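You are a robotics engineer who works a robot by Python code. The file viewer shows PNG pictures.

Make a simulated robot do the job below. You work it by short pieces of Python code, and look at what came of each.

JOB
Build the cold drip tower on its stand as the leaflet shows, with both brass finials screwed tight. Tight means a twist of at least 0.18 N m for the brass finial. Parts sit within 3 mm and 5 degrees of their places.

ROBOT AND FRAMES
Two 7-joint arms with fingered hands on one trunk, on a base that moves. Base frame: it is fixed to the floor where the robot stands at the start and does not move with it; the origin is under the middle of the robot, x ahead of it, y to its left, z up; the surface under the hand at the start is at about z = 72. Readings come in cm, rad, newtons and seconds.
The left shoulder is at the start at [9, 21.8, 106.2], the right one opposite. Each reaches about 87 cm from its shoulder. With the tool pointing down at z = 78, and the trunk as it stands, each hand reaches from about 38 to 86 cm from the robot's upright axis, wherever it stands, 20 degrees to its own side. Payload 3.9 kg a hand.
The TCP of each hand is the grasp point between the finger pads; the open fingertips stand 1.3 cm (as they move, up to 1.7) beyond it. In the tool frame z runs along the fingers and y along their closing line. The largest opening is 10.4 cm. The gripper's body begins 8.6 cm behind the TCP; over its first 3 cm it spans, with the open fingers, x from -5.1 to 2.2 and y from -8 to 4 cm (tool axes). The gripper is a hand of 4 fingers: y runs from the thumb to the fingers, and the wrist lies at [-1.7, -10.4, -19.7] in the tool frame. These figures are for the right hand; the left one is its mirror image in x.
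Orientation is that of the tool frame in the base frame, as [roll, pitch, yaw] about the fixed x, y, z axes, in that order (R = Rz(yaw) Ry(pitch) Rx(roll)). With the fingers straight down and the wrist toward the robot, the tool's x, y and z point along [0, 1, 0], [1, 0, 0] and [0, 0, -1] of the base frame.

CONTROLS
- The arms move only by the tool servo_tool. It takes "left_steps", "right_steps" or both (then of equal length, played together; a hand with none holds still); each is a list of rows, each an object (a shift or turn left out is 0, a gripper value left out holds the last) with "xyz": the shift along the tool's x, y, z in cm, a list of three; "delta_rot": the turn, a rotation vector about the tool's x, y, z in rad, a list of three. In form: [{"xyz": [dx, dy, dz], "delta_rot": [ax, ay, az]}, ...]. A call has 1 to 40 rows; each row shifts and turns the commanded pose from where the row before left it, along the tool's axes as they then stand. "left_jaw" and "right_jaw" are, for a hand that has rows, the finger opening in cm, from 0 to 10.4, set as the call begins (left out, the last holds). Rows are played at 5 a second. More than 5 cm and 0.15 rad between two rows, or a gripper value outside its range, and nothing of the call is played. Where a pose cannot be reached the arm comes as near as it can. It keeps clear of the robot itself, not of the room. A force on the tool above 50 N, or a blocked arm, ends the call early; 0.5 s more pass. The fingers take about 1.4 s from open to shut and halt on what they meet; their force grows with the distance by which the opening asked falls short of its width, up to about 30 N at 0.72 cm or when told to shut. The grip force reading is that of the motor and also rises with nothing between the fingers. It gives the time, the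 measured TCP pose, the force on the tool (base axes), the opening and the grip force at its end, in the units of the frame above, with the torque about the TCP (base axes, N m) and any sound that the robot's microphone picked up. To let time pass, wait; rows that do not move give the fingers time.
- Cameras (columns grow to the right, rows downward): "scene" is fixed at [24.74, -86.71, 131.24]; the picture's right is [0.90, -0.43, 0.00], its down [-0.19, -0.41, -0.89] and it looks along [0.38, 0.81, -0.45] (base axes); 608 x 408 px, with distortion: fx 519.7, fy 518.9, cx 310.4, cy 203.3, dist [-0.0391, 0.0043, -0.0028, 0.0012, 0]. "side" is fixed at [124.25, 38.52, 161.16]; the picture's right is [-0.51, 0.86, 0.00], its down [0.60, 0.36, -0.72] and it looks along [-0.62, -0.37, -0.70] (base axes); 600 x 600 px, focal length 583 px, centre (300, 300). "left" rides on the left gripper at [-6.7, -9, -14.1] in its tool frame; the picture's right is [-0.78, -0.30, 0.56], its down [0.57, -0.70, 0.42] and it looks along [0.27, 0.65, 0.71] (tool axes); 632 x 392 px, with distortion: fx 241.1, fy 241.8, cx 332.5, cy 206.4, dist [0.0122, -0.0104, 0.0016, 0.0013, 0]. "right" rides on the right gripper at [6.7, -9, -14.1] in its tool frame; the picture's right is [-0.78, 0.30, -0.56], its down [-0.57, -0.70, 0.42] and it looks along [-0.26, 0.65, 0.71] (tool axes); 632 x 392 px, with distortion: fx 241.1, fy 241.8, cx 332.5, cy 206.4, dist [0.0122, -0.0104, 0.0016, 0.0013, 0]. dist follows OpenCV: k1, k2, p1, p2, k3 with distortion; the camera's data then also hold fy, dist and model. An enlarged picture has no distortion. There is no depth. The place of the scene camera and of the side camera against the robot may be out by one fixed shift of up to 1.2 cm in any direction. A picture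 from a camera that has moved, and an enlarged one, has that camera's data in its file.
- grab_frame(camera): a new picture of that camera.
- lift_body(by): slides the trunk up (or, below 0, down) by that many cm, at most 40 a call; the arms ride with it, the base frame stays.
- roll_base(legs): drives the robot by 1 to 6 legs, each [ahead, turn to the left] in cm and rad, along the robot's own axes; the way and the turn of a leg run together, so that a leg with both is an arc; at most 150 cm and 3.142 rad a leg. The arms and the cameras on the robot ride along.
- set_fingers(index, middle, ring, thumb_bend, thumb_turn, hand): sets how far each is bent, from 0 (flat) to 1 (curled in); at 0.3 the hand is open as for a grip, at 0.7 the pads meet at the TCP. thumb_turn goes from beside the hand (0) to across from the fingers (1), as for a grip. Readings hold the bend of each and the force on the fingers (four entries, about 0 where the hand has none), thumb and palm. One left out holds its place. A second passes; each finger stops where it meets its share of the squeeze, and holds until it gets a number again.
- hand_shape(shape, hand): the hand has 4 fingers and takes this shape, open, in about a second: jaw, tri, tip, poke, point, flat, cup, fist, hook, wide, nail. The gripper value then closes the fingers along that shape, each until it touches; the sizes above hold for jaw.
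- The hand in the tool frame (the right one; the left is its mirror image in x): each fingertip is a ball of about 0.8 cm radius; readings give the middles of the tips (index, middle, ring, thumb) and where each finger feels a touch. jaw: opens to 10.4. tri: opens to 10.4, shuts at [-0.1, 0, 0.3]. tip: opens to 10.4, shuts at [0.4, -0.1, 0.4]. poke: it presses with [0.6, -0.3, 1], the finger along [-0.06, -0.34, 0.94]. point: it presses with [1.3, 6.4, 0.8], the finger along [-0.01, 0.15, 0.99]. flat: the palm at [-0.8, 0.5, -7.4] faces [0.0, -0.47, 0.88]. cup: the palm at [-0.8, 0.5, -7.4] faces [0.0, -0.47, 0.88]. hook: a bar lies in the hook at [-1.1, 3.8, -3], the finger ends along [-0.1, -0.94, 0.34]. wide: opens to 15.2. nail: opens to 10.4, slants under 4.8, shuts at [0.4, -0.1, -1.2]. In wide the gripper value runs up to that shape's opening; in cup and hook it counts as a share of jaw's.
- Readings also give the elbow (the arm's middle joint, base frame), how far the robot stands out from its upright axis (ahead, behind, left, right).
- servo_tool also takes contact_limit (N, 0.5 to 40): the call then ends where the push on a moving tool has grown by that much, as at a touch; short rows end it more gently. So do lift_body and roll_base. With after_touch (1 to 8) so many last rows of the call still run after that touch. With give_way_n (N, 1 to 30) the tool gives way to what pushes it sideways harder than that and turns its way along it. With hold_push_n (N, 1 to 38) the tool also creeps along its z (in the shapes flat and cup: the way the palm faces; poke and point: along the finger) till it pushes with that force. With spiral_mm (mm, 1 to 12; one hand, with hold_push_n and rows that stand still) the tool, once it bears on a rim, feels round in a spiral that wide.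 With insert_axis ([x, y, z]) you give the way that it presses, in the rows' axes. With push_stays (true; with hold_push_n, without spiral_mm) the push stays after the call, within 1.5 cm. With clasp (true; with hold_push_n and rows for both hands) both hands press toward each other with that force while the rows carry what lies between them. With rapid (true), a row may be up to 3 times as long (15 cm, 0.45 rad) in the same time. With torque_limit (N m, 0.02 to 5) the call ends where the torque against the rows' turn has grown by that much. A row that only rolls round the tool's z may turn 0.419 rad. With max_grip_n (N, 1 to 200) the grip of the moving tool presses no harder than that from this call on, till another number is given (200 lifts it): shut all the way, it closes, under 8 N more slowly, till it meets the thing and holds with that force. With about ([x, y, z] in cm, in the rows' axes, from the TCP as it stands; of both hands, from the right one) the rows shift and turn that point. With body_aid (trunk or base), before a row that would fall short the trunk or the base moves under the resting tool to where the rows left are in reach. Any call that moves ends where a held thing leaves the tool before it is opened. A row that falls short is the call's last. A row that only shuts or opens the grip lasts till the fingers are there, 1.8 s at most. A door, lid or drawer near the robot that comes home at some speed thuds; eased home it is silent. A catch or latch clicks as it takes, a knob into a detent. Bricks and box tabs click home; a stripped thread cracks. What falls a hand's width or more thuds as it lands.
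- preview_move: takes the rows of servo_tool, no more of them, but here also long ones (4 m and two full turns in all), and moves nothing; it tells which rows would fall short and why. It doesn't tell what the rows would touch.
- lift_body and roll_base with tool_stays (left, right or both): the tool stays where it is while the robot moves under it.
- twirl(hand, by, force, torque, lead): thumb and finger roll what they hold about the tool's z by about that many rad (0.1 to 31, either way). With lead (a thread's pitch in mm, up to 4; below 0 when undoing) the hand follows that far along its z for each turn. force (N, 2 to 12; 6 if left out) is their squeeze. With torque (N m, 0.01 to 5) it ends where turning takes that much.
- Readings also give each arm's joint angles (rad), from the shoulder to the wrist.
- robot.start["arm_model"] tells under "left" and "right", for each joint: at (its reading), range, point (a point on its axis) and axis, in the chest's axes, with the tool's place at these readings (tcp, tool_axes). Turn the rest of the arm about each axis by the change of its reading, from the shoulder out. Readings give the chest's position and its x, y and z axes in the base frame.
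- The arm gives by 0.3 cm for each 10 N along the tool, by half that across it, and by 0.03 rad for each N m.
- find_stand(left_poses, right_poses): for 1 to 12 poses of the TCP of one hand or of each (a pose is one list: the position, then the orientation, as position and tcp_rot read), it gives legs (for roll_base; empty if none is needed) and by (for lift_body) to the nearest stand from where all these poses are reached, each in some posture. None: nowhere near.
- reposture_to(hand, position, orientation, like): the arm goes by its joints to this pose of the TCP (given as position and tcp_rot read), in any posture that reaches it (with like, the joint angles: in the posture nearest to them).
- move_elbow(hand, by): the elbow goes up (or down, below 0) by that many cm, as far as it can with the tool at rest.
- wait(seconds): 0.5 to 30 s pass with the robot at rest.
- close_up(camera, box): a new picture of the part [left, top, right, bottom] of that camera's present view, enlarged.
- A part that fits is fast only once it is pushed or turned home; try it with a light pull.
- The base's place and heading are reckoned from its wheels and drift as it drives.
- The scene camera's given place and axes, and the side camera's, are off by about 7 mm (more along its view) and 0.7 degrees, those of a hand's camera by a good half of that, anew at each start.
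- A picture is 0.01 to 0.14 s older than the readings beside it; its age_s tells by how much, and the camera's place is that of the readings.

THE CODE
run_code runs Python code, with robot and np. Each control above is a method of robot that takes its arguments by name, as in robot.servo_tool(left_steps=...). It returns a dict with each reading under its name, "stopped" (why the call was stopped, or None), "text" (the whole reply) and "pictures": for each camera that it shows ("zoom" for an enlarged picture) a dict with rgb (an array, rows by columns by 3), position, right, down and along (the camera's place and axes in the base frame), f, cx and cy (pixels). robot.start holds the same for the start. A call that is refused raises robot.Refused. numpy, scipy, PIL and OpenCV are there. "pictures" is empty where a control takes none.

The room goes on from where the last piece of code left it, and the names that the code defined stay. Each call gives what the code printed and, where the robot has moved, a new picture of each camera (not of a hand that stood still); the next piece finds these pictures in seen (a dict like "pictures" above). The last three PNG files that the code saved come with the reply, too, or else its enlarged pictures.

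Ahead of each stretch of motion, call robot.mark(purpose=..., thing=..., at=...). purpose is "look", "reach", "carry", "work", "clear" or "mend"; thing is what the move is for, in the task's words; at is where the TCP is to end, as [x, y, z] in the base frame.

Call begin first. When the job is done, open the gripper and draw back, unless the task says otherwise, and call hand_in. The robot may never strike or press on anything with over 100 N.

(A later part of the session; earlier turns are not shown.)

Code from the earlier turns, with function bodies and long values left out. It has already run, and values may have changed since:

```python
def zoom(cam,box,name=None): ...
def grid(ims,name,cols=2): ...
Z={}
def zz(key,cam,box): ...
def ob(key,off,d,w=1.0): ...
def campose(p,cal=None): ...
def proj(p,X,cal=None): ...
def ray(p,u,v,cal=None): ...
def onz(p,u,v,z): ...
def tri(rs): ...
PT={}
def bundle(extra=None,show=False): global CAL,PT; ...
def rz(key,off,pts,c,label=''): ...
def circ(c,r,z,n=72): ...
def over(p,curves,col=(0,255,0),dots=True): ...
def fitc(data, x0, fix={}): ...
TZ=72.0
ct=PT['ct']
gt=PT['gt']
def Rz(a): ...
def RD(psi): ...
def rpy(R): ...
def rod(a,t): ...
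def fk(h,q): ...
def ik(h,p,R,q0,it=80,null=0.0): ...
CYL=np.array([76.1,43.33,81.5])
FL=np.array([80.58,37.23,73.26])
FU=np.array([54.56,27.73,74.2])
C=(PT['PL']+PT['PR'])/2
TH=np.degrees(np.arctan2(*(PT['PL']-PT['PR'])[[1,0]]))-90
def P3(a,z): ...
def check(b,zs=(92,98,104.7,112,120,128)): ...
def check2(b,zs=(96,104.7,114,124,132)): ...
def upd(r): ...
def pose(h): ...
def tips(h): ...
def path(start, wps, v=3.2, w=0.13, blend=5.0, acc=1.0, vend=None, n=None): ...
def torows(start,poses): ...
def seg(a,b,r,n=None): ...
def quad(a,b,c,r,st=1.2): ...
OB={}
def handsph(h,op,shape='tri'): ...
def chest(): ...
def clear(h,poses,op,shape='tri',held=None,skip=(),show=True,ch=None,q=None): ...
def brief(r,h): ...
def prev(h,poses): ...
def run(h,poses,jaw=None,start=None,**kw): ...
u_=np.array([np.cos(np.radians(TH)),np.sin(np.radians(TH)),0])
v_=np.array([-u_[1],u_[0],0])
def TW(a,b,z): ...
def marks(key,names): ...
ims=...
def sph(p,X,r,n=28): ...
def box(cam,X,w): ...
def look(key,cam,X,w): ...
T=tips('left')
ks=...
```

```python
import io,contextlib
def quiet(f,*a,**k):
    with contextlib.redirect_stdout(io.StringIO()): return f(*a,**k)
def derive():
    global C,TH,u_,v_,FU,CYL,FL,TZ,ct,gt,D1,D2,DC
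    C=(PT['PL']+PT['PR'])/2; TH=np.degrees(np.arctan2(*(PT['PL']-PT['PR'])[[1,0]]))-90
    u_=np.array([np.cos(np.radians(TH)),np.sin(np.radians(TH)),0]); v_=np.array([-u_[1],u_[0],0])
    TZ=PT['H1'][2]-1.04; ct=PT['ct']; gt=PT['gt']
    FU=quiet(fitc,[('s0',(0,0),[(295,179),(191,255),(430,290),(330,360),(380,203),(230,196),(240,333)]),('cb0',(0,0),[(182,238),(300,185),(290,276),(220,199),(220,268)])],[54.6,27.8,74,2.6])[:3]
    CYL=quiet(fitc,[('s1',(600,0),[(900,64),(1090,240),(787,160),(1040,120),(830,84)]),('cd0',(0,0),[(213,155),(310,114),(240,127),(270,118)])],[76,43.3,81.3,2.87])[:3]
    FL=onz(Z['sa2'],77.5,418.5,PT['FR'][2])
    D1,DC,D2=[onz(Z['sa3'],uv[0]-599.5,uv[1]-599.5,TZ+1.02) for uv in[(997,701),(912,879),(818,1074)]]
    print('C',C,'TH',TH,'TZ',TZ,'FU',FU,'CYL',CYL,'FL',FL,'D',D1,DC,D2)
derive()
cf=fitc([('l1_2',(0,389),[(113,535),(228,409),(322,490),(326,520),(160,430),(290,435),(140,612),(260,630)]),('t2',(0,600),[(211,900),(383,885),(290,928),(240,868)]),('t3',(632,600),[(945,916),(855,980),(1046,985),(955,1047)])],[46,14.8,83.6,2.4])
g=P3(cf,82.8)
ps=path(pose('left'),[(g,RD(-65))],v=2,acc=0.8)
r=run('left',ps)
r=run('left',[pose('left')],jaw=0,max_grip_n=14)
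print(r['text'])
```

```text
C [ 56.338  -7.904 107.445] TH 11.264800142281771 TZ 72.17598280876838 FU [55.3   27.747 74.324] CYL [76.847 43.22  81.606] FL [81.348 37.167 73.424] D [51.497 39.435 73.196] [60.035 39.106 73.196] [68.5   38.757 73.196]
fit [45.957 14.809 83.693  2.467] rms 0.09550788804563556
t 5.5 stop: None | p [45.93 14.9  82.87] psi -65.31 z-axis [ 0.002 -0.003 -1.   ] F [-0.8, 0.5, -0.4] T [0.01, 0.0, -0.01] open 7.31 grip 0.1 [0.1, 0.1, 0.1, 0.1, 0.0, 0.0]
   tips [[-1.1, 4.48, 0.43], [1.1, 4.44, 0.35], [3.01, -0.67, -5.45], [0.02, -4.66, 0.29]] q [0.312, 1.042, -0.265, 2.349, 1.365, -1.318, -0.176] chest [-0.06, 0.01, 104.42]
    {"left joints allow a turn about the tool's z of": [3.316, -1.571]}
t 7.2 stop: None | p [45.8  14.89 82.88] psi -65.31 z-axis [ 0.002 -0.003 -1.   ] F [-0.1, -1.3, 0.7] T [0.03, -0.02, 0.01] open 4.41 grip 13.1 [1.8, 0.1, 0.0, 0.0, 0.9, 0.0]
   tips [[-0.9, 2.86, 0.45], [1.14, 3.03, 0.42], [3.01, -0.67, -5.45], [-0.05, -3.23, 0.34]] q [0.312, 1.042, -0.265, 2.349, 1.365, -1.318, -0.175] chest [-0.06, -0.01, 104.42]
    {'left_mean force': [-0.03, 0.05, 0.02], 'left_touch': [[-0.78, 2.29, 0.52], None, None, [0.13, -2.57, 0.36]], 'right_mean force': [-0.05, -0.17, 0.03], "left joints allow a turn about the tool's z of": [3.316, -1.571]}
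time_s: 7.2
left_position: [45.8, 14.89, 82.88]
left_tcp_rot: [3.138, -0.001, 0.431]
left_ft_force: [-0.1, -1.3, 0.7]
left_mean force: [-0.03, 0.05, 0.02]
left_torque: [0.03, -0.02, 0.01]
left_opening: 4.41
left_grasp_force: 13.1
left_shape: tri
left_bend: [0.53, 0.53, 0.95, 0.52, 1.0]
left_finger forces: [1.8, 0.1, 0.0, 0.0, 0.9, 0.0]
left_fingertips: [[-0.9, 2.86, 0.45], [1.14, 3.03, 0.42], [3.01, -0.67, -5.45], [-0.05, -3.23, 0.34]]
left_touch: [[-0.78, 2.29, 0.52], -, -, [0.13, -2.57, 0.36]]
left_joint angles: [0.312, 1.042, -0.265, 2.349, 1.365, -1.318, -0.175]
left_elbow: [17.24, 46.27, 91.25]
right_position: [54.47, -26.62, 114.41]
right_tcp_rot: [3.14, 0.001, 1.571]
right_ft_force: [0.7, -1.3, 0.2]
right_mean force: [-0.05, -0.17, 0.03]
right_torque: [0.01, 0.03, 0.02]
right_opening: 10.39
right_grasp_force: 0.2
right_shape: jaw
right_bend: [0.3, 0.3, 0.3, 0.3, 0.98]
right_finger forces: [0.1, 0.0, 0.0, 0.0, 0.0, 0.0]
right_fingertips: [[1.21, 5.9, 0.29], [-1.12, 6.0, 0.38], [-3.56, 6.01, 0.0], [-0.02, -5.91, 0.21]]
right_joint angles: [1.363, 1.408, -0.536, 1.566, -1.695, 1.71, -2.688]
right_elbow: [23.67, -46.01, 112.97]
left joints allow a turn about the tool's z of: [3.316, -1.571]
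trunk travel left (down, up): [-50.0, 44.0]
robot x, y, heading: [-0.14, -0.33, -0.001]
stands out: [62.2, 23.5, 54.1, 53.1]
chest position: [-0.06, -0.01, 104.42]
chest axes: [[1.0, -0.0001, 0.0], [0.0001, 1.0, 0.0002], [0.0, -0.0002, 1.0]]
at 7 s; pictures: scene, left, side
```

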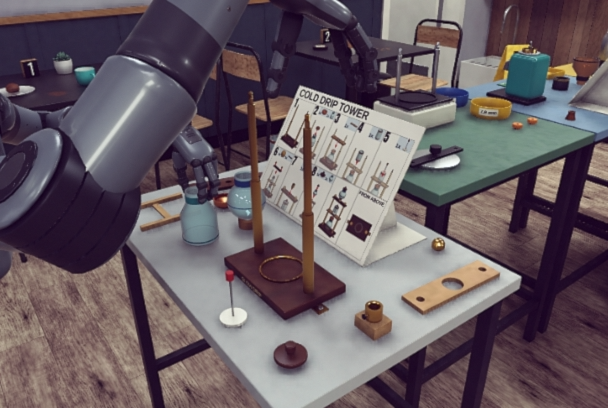

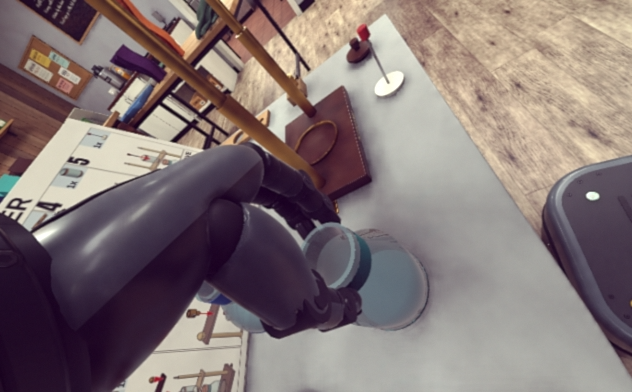

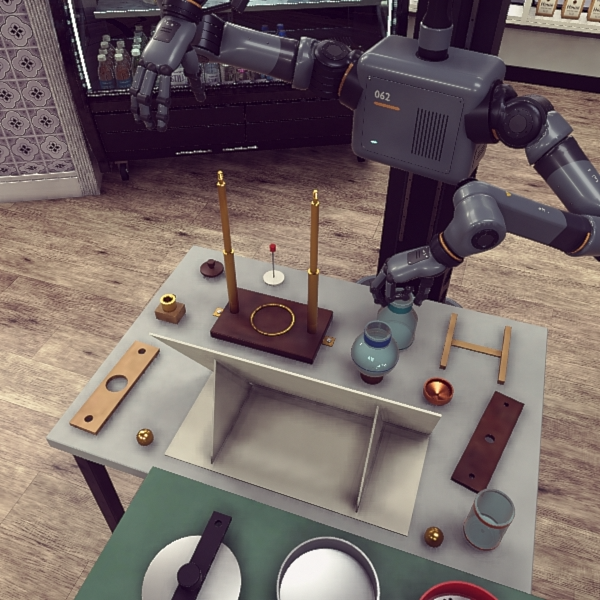

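```python
r=upd(robot.wait(seconds=0.5)); brief(r,'left')
T=tips('left')
ks=[look('t0','left',P3(cf,82),130),look('t2','scene',P3(cf,80),100),look('t3','side',P3(cf,81),80)]
grid([over(k,[circ(cf,2.4,83.7,36),circ(cf,4,72.2)]) for k in ks],'a.png')
```

```text
t 7.7 stop: None | p [45.78 14.93 82.85] psi -65.25 z-axis [ 0.002 -0.002 -1.   ] F [0.0, -0.8, 0.2] T [0.02, 0.0, 0.04] open 4.07 grip 14.2 [6.4, 6.7, 0.0, 0.0, 12.9, 0.1]
   tips [[-0.77, 2.95, 0.41], [1.06, 2.9, 0.43], [3.0, -0.73, -5.95], [0.04, -2.94, 0.39]] q [0.312, 1.042, -0.265, 2.349, 1.365, -1.319, -0.175] chest [-0.07, 0.0, 104.42]
    {'left_mean force': [-0.34, -0.23, 0.19], 'left_touch': [[-0.82, 2.41, 0.41], [0.87, 2.37, 0.39], None, [0.08, -2.31, 0.35]], 'right_mean force': [0.2, 0.17, 0.12]}
at 8 s; pictures: scene, left, side, a.png
```

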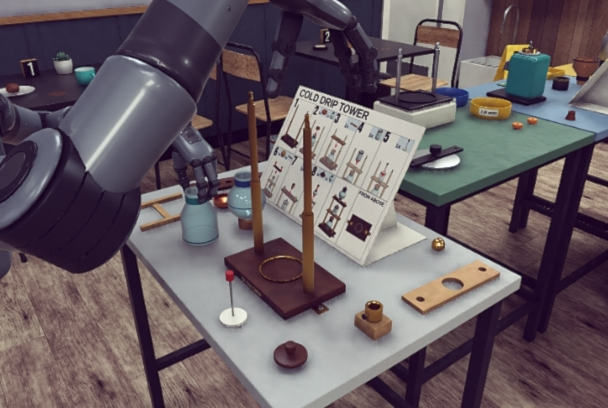

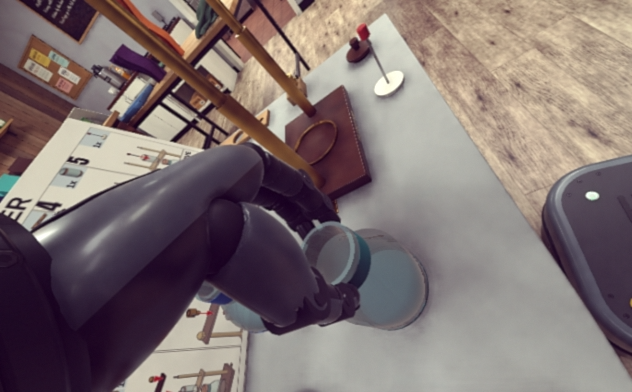

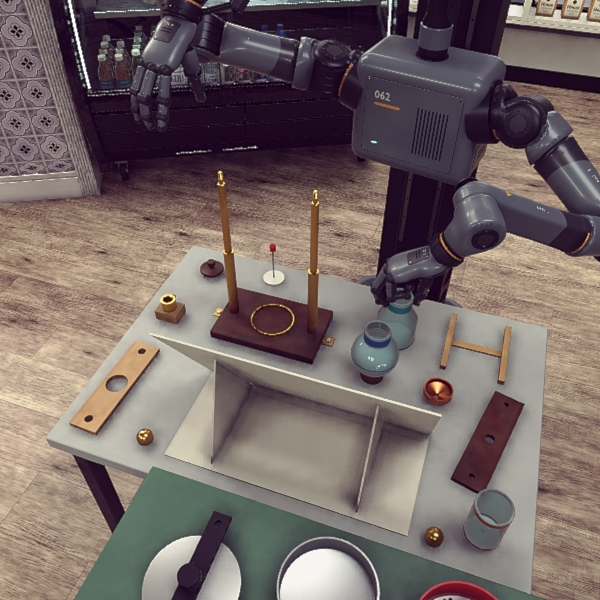

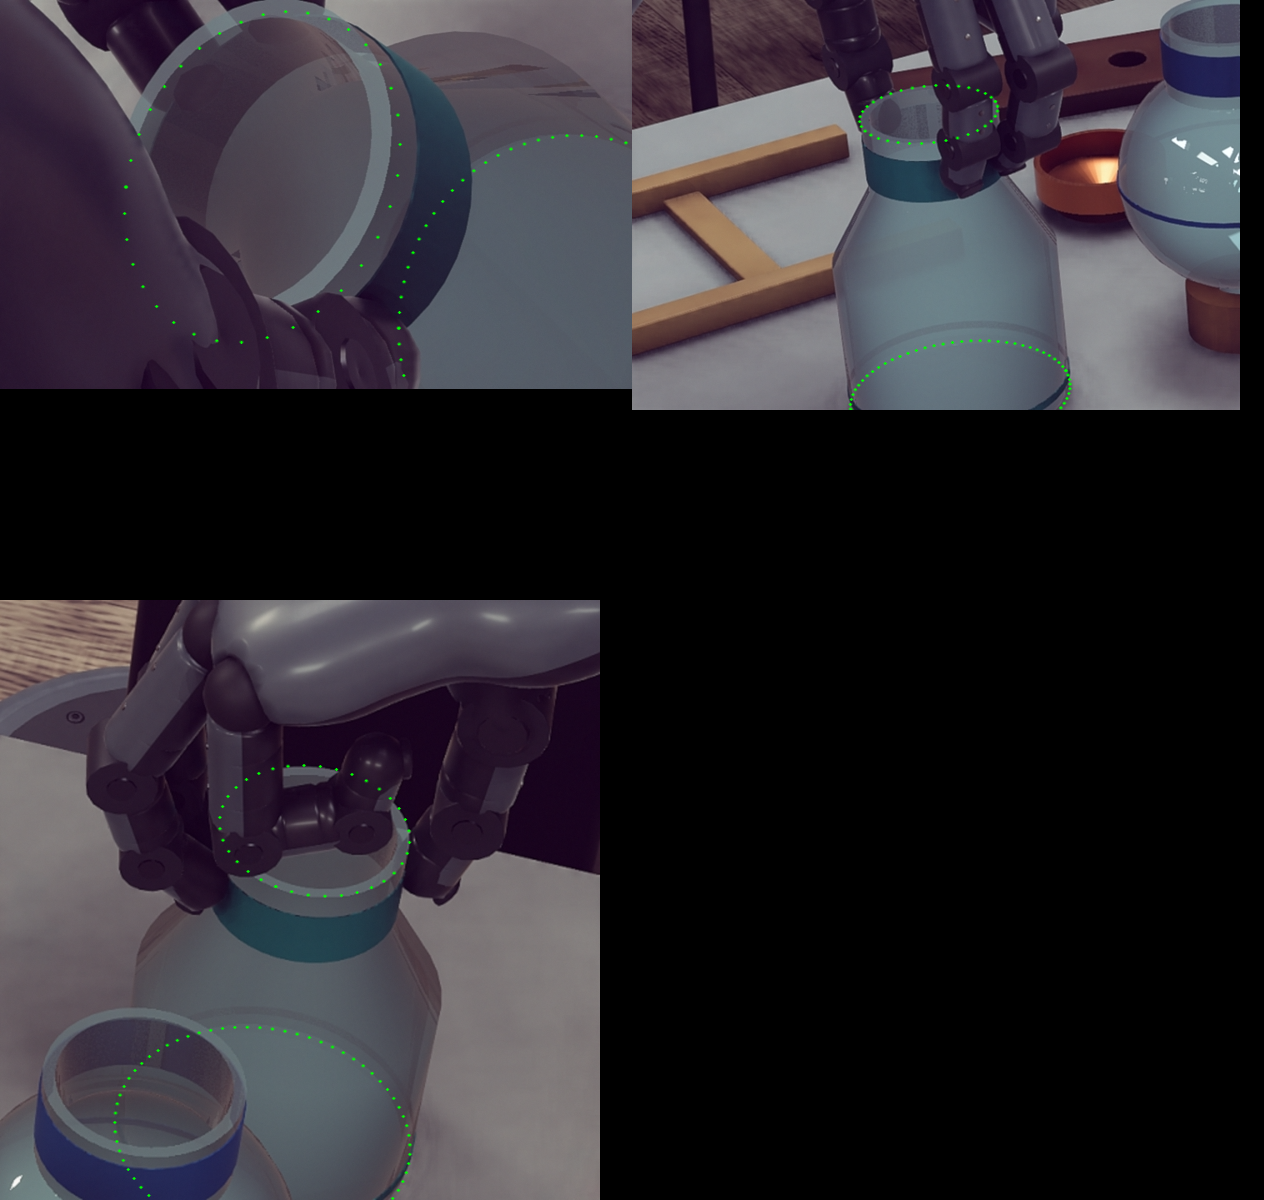

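```python
def shiftOB():
    global OB
    for n in('PL','PR'): OB[n]=np.r_[seg(P3(PT[n],74),P3(PT[n],89.6),1.0),seg(P3(PT[n],90),P3(PT[n],104.7),.7),seg(P3(PT[n],105),P3(PT[n],107.1),.4)]
shiftOB()
for n in OB:
    if n not in('PL','PR'): OB[n][:,:3]+=[0.65,0.08,0.13]
p0,Rg=pose('left')
ps=path(pose('left'),[(P3(p0,88.5),None),(TW(-11.5,10,88.5),RD(-45)),(TW(-10.5,0,88.5),RD(-5)),(TW(-0.1,0,88),RD(8)),(TW(-0.1,0,86.3),None)],v=2.6,blend=4)
held=np.array([[0,0,8,4.3],[0,0,6,4.2],[0,0,1,2.6]])
clear('left',ps,4.4,held=held,skip=('carafe',)); prev('left',ps)
```

```text
21 rows; near: {('hand', 'globe'): (2.9, 0), ('held', 'globe'): (2.6, 1), ('hand', 'PL'): (2.2, 7), ('held', 'base'): (-0.1, 20), ('held', 'filter'): (2.2, 14), ('held', 'PL'): (3.2, 20), ('held', 'PR'): (3.2, 20)} | joint margin 0.04 err 0.00 arm low 85 q [ 1.585  0.581 -1.458  1.843  0.977 -1.498  1.792]
preview: every row is in reach
at 8 s; pictures: scene, side
```

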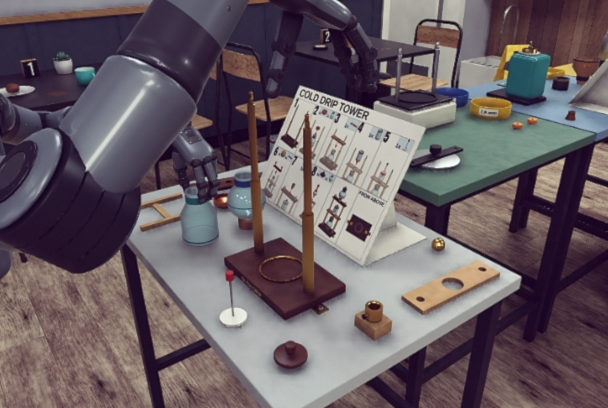

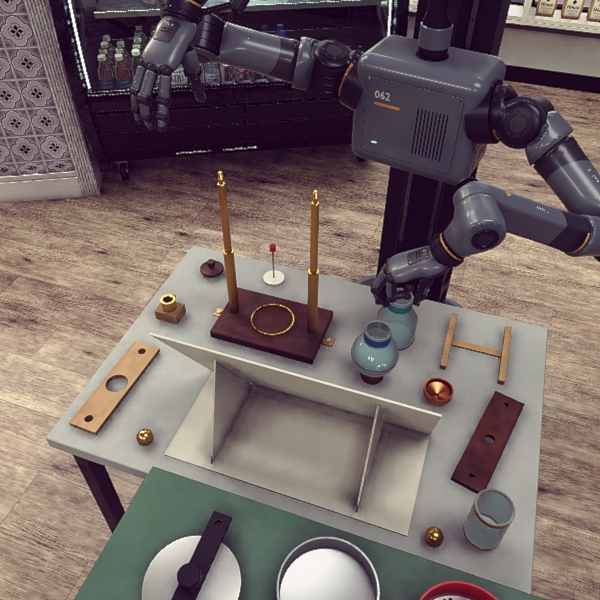

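```python
robot.mark(purpose='carry',thing='carafe',at=TW(-0.1,0,84.9).tolist())
r=run('left',ps)
print(r['left_elbow'])
p,R=pose('left'); cc=p+R@[0.03,0.1,0]
ks=[look('t0','left',P3(C,77),170),look('t2','scene',P3(C,79),130),look('t3','side',P3(C,78),100)]
grid([over(k,[circ(cc,2.4,p[2]+.85,36),circ(cc,4,p[2]-10.7),circ(C,4.4,74.6)]) for k in ks],'a.png')
```

```text
t 12.3 stop: None | p [56.48 -8.11 86.4 ] psi 8.03 z-axis [ 0.002  0.    -1.   ] F [0.6, 0.1, -0.8] T [0.02, 0.01, 0.03] open 3.99 grip 14.5 [6.9, 7.2, 0.0, 0.1, 12.9, 0.0]
   tips [[-0.77, 2.95, 0.41], [1.06, 2.75, 0.44], [2.94, -0.4, -6.37], [0.04, -2.94, 0.39]] q [1.115, 0.318, -1.009, 1.752, 0.503, -1.822, 1.445] chest [-0.03, 0.0, 104.42]
    {'left_touch': [[-0.71, 2.35, 0.39], [0.95, 2.4, 0.39], None, [0.03, -2.24, 0.33]], "left joints allow a turn about the tool's z of": [2.967, -1.745]}
[35.77, 23.22, 94.36]
at 12 s; pictures: scene, left, side, a.png
```

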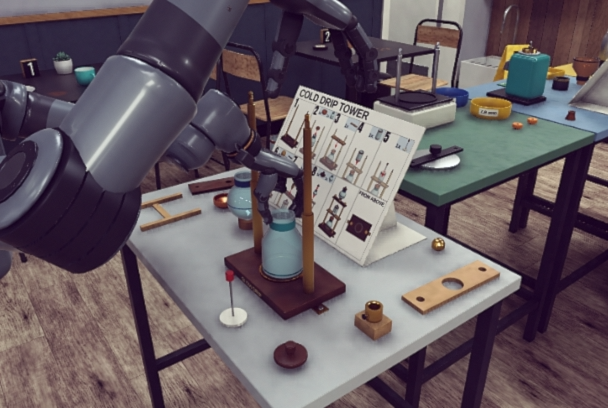

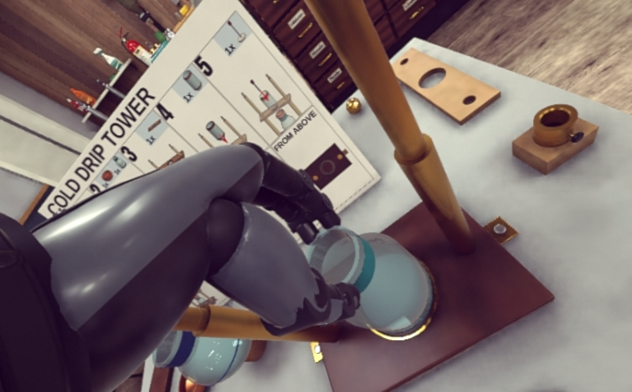

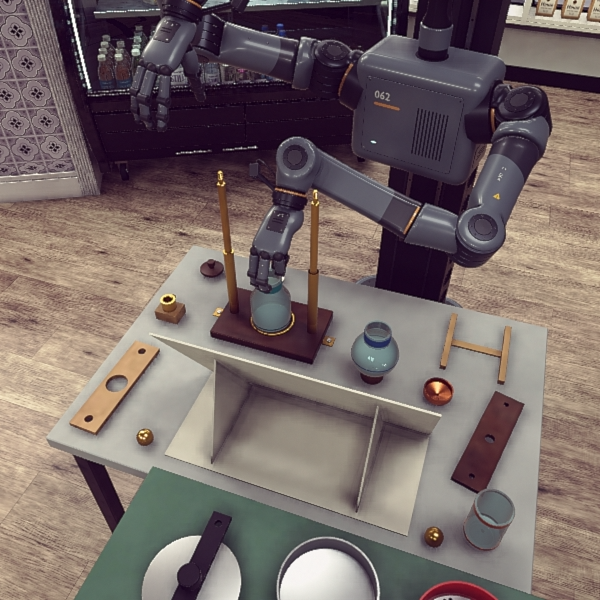

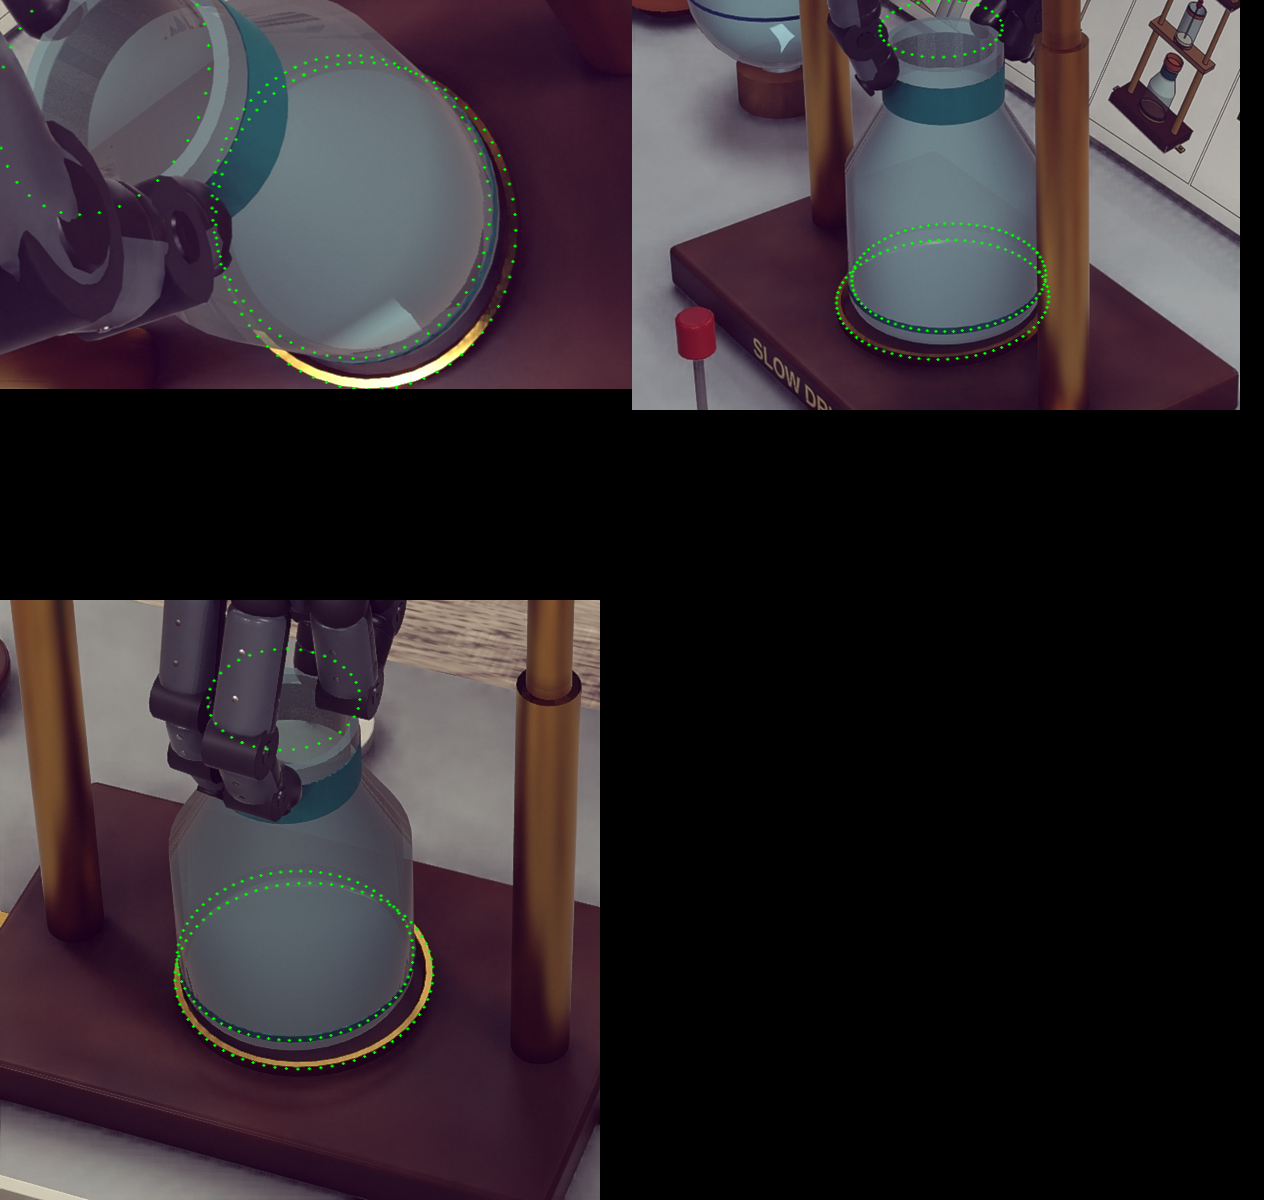

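```python
def hints(keys,W=632,H=389,cols=2):
    for k,key in enumerate(keys):
        h,w=Z[key]['rgb'].shape[:2]
        print(key,{n:(proj(Z[key],PT[n])[0]-.5+[W*(k%cols),H*(k//cols)]).round().astype(int).tolist() for n in PT if (np.abs(proj(Z[key],PT[n])[0]-[w/2,h/2])<[w/2,h/2]).all()})
ks=['l2_%d'%k for k in range(4)]
ims=[zz(k,'left',b) for k,b in zip(ks,[[465,205,565,305],[500,95,610,175],[385,35,510,130],[290,320,390,385]])]
grid(ims,'a.png'); hints(ks)
T=tips('left')
ks=[look('t2','scene',P3(C,85),60),look('t3','side',P3(C,85),60),look('t4','scene',P3(C,75),60),look('t5','side',P3(C,75),60)]
grid([over(k,[sph(k,t,0.8) for t in T]) for k in ks],'b.png')
```

```text
l2_0 {'Bnr': [458, 361], 'SR': [253, 97]}
l2_1 {'vt': [931, 115]}
l2_2 {'H1': [402, 660], 'H2': [139, 502], 'HC': [251, 569], 'Sfl': [67, 536], 'Sfr': [169, 445], 'Snl': [365, 747], 'Snr': [527, 626]}
l2_3 {'SL': [811, 561]}
at 12 s; pictures: a.png, b.png
```

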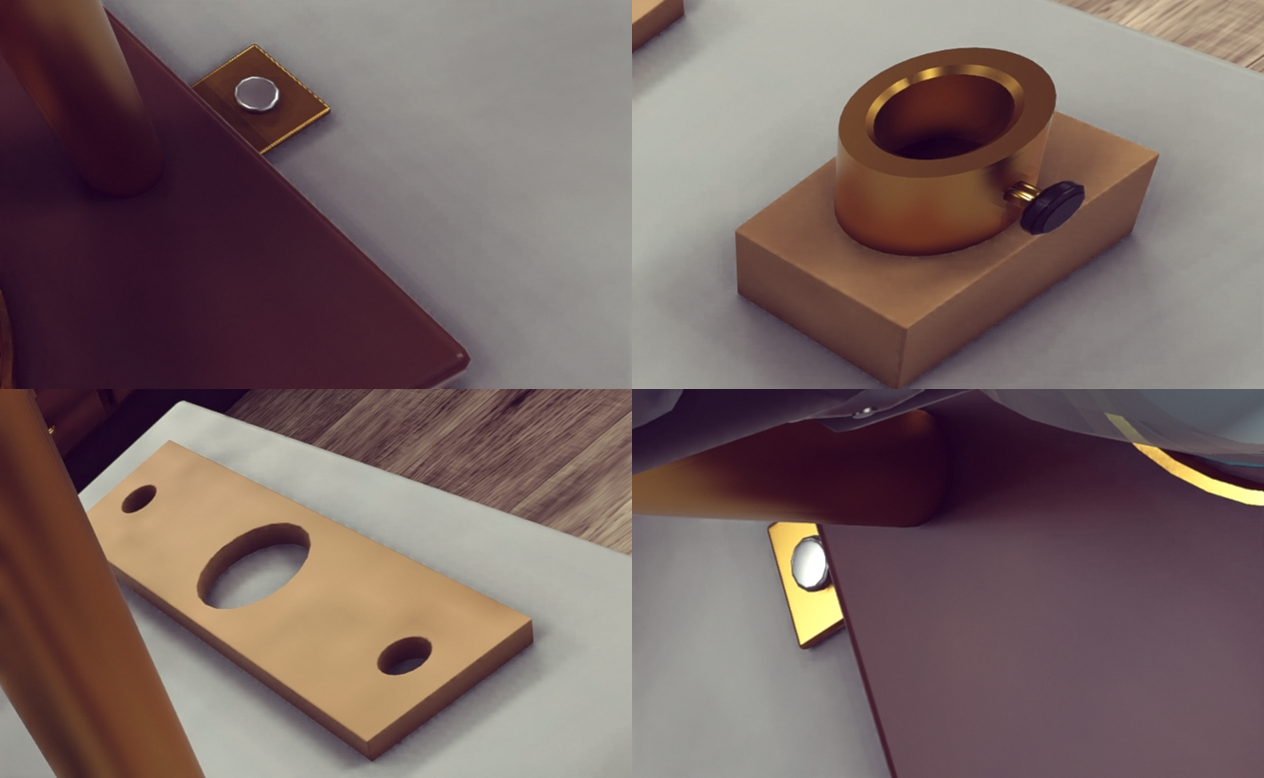

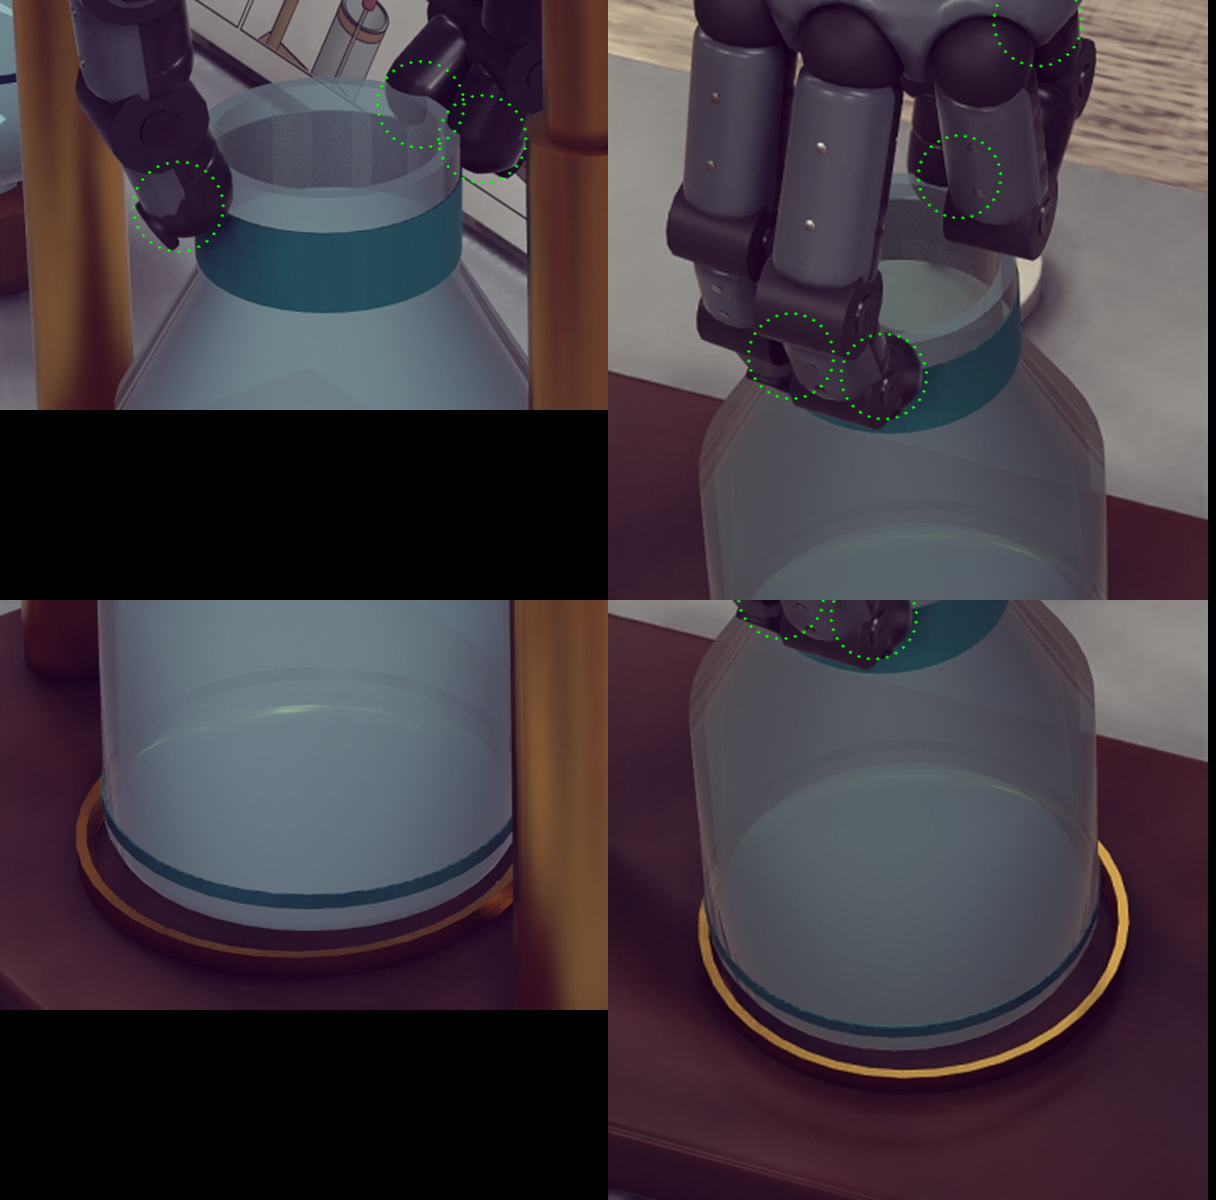

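```python
ob('l2_0',(0,0),dict(SR=(257,93)),0.6); ob('l2_0',(0,0),dict(Bnr=(460,356)),0.3)
ob('l2_1',(632,0),dict(vt=(946,112)),0.3)
ob('l2_2',(0,389),dict(H1=(404,656),H2=(139,499),HC=(253,565),Sfr=(169,441),Snl=(368,741),Snr=(531,618)),0.7)
ob('l2_3',(632,389),dict(SL=(808,563)),0.4)
bundle(); derive()
ring=fitc([('t4',(0,600),[(81,838),(300,954),(130,912),(450,925),(200,942),(98,787)]),('t5',(608,600),[(703,925),(1123,920),(900,1073),(760,1030),(1060,1020),(1103,848)])],[56.3,-7.9,74.6,4.3])
foot=fitc([('t4',(0,600),[(310,930),(150,885),(480,880),(220,918),(400,919),(105,815)]),('t5',(608,600),[(895,1050),(780,1020),(1010,1020),(730,970),(1065,972)])],[56.3,-7.9,75.2,4.0],{3:3.98})
neck=fitc([('t2',(0,0),[(325,312),(215,285),(440,286),(270,306),(380,306)]),('t3',(608,0),[(890,432),(960,419),(1005,388),(830,423)])],[56.3,-7.9,84,2.45],{3:2.45})
```

```text
cost 41.59486075073697 231
scene [ 0.696 -0.236  0.62 ] [-0.125 -0.133  0.049]
side [ 0.243  1.043 -0.453] [ 0.055  0.066 -0.09 ]
left [-0.053 -0.164  0.666] [0.185 0.376 0.087]
right [ 0.512 -0.762  0.259] [-0.685  0.415  0.132]
Bfl [60.957  4.068 74.009] [0.107 0.123 0.331]
Bfr [ 65.348 -17.197  74.071] [0.121 0.128 0.319]
Bnl [47.568  1.329 73.982] [0.087 0.102 0.318]
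Bnr [ 51.935 -19.897  73.958] [0.091 0.12  0.314]
DC [60.128 39.145 73.074] [0.149 0.097 0.347]
FR [ 90.694 -12.183  73.396] [0.142 0.133 0.327]
H1 [ 76.03  -26.034  73.178] [0.117 0.1   0.303]
H2 [ 92.857 -23.438  73.179] [0.135 0.106 0.304]
HC [ 84.467 -24.756  73.161] [0.126 0.102 0.305]
PL [ 54.789   0.495 107.379] [0.083 0.087 0.298]
PR [ 58.078 -16.285 107.387] [0.099 0.104 0.298]
SL [54.039  4.082 72.695] [0.06  0.073 0.301]
SR [ 58.883 -19.908  72.694] [0.091 0.103 0.301]
Sfl [ 94.32  -20.386  73.086] [0.137 0.113 0.309]
Sfr [ 95.256 -25.842  73.11 ] [0.145 0.111 0.307]
Snl [ 73.613 -23.6    73.134] [0.112 0.099 0.305]
Snr [ 74.508 -29.061  73.105] [0.122 0.105 0.304]
ct [46.138 14.824 83.586] [0.118 0.108 0.315]
fh [55.516 27.806 72.446] [0.125 0.096 0.351]
fk [ 43.956 -15.695  82.063] [0.087 0.117 0.297]
gt [57.245 15.256 84.83 ] [0.106 0.104 0.327]
lk [ 49.053 -29.133  75.434] [0.106 0.133 0.302]
vt [ 64.69  -28.192  77.095] [0.113 0.115 0.301]
  big sb3 lk [-0.111  2.842]
  big sb1 Sfl [-3.352 -0.239]
  big c2 gt [5.462 4.078]
  big l1_2 ct [-7.999 -4.641]
C [ 56.433  -7.895 107.383] TH 11.091039753284093 TZ 72.13791252531578 FU [55.437 27.778 74.264] CYL [77.014 43.293 81.594] FL [81.513 37.227 73.396] D [51.657 39.463 73.158] [60.195 39.144 73.158] [68.66  38.803 73.158]
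fit [56.462 -7.986 74.696  4.323] rms 0.041101817024347745
fit [56.593 -8.143 75.084  3.98 ] rms 0.05749935934503314
fit [56.795 -8.038 84.151  2.45 ] rms 0.034049608611344484
at 12 s; pictures: none, as the robot has not moved
```

```python
def lin(h,deltas,R=None):
    p,R0_=pose(h); out=[]
    for d in deltas: p=p+np.array(d,float); out.append((p.copy(),R0_))
    return out
r=run('left',lin('left',[[-0.17,0.17,-0.15]]+[[0,0,-0.25]]*6),contact_limit=3)
ks=[look('t2','scene',P3(C,80),130),look('t3','side',P3(C,79),100)]
grid([over(k,[circ(C,2.4,85.65,36),circ(C,4,74.1)]) for k in ks],'b.png')
```

```text
t 13.8 stop: stopped in row 5 (left hand): the force on the tool changed by as much as was asked; the commanded pose now lies on the row's line, as far along as the tool got | p [56.23 -7.99 85.8 ] psi 7.98 z-axis [ 0.002  0.    -1.   ] F [0.6, -0.1, 0.0] T [0.03, 0.0, 0.02] open 3.98 grip 14.5 [7.1, 7.4, 0.0, 0.0, 13.2, 0.1]
   tips [[-0.77, 2.95, 0.41], [1.06, 2.75, 0.44], [2.94, -0.4, -6.37], [0.04, -2.94, 0.39]] q [1.1, 0.325, -1.016, 1.765, 0.49, -1.819, 1.449] chest [-0.04, -0.01, 104.42]
    {'left_touch': [[-0.69, 2.33, 0.39], [0.93, 2.35, 0.4], None, [0.03, -2.26, 0.24]], "left joints allow a turn about the tool's z of": [2.967, -1.745], 'stopped in row 5 (left hand)': "the force on the tool changed by as much as was asked; the commanded pose now lies on the row's line, as far along as the tool got"}
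at 14 s; pictures: scene, left, side, b.png
```

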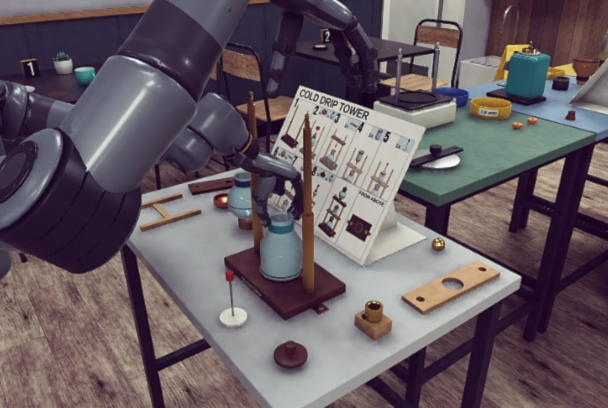

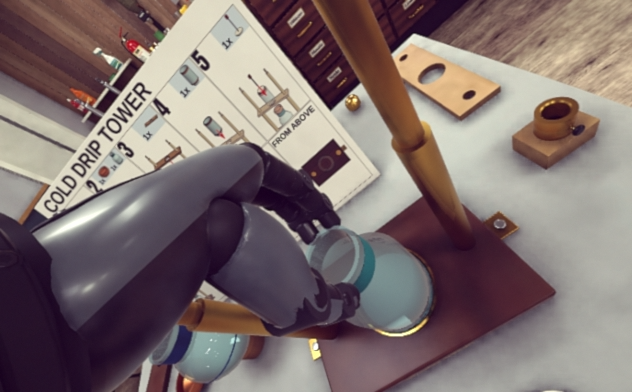

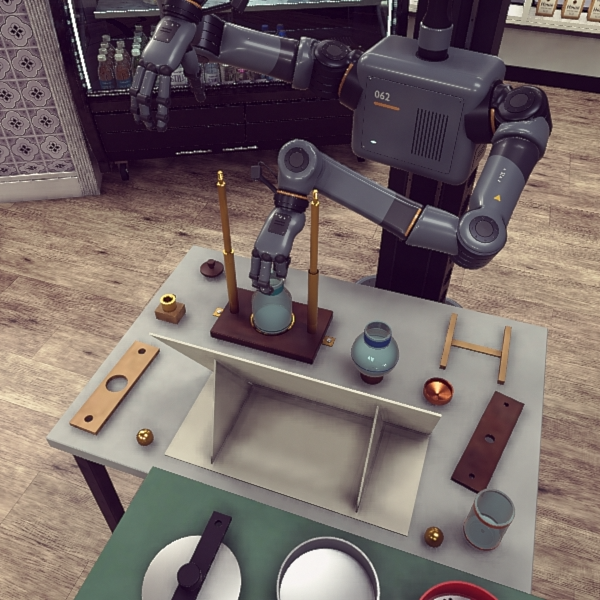

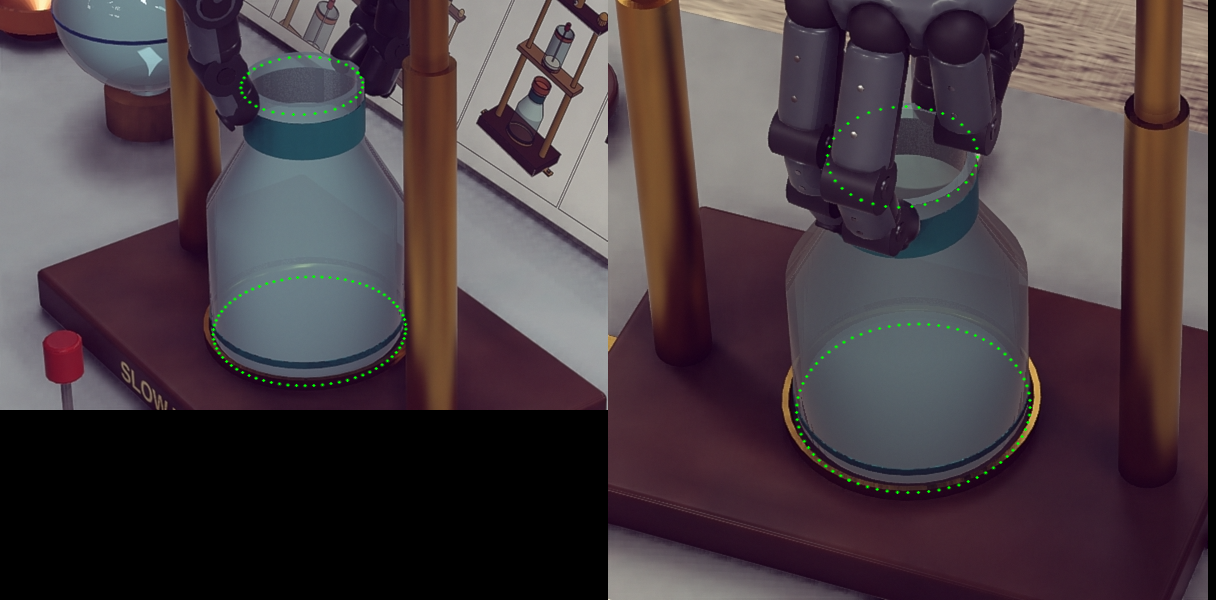

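```python
ks=[look('t4','scene',P3(C,75),60),look('t5','side',P3(C,75),60),look('t6','left',P3(C,74.5),110),look('t7','scene',P3(C,85),60)]
grid([over(k,[circ(PT['PL'],1,74.1,24),circ(PT['PR'],1,74.1,24)]) for k in ks],'b.png')
```

```text
at 14 s; pictures: b.png
```

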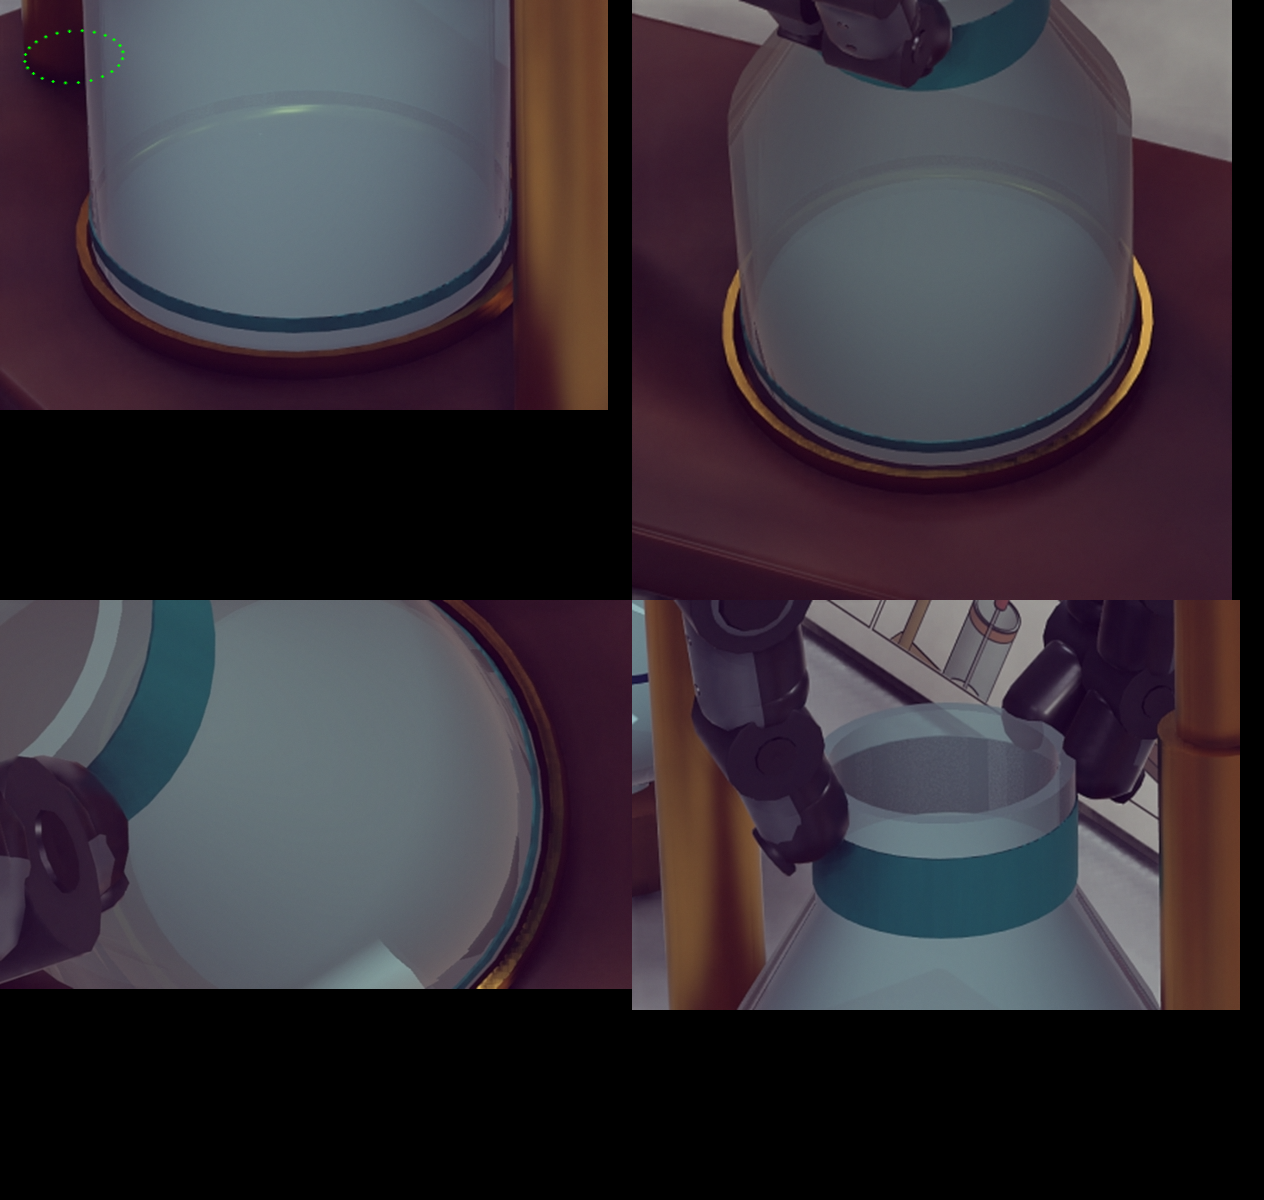

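```python
robot.mark(purpose='clear',thing='carafe',at=TW(-10,0,91).tolist())
r=run('left',[pose('left')]*2,jaw=7.2)
OB['carafe']=np.array([[C[0],C[1],76.2,4.5],[C[0],C[1],79.2,4.2],[C[0],C[1],84.2,2.9]])
p0,_=pose('left')
ps=path(pose('left'),[(P3(p0,91),None),(TW(-12.5,0,92),RD(5)),(TW(-12.5,12,92),RD(-15)),(P3(FU,88)+[-3,0,0],RD(-15)),(P3(FU,82),RD(-15)),(P3(FU,77.5),None)],blend=4)
clear('left',ps,7.2,skip=('funnel',)); prev('left',ps)
```

```text
t 15.3 stop: None | p [56.19 -7.99 85.78] psi 7.98 z-axis [ 0.002  0.    -1.   ] F [-0.4, -0.5, -0.3] T [0.01, 0.02, 0.01] open 7.2 grip 0.1 [0.1, 0.0, 0.0, 0.0, 0.1, 0.1]
   tips [[-1.1, 4.39, 0.42], [1.1, 4.4, 0.46], [2.98, -0.68, -5.44], [-0.07, -4.52, 0.35]] q [1.1, 0.325, -1.016, 1.766, 0.49, -1.82, 1.449] chest [-0.05, 0.0, 104.42]
    {'left_mean force': [0.05, -0.14, -0.17], 'right_mean force': [0.21, 0.03, -0.1], "left joints allow a turn about the tool's z of": [2.967, -1.745]}
25 rows; near: {('hand', 'PL'): (2.5, 2), ('hand', 'carafe'): (0.7, 0), ('hand', 'globe'): (3.1, 16), ('hand', 'leaflet'): (2.7, 24)} | joint margin 0.00 err 5.10 arm low 88 q [ 0.728  1.569 -1.043  2.161  0.945 -0.725  0.82 ]
preview: every row is in reach
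at 15 s; pictures: scene, left, side
```

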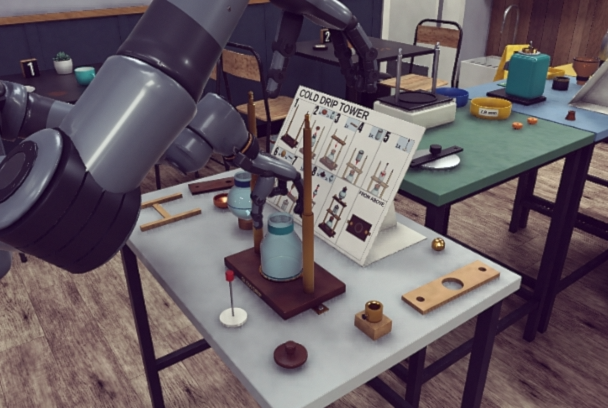

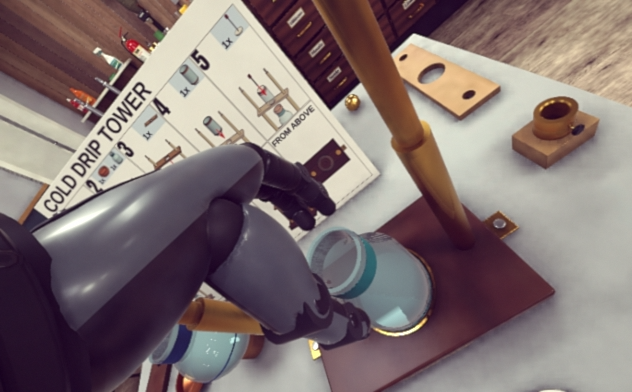

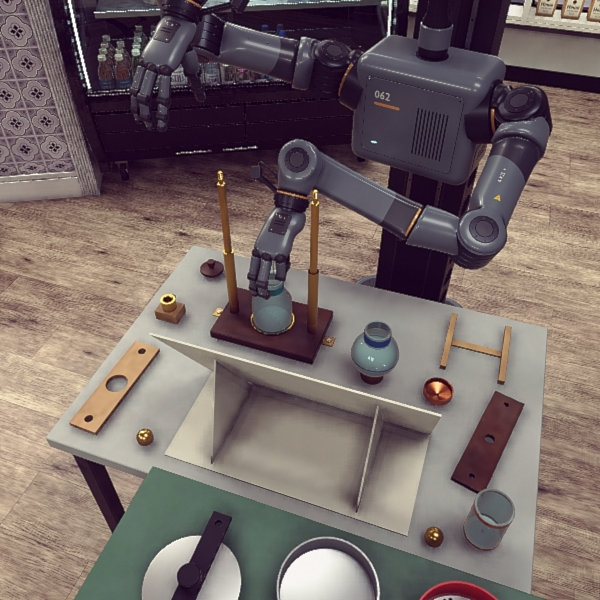

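```python
ps=path(pose('left'),[(P3(p0,91),None),(TW(-12,0,92),RD(0)),(TW(-11.5,11,93),RD(-48)),(P3(FU,91)+[-1,-1,0],RD(-30)),(P3(FU,82),RD(-25)),(P3(FU,77.5),None)],blend=4)
clear('left',ps,7.2,skip=('funnel',)); prev('left',ps)
```

```text
28 rows; near: {('hand', 'PL'): (1.7, 13), ('hand', 'carafe'): (0.7, 0), ('hand', 'leaflet'): (2.7, 27)} | joint margin 0.02 err 0.00 arm low 88 q [ 0.843  1.599 -1.149  2.131  1.146 -0.622  0.538]
preview: every row is in reach
at 15 s; pictures: scene, side
```

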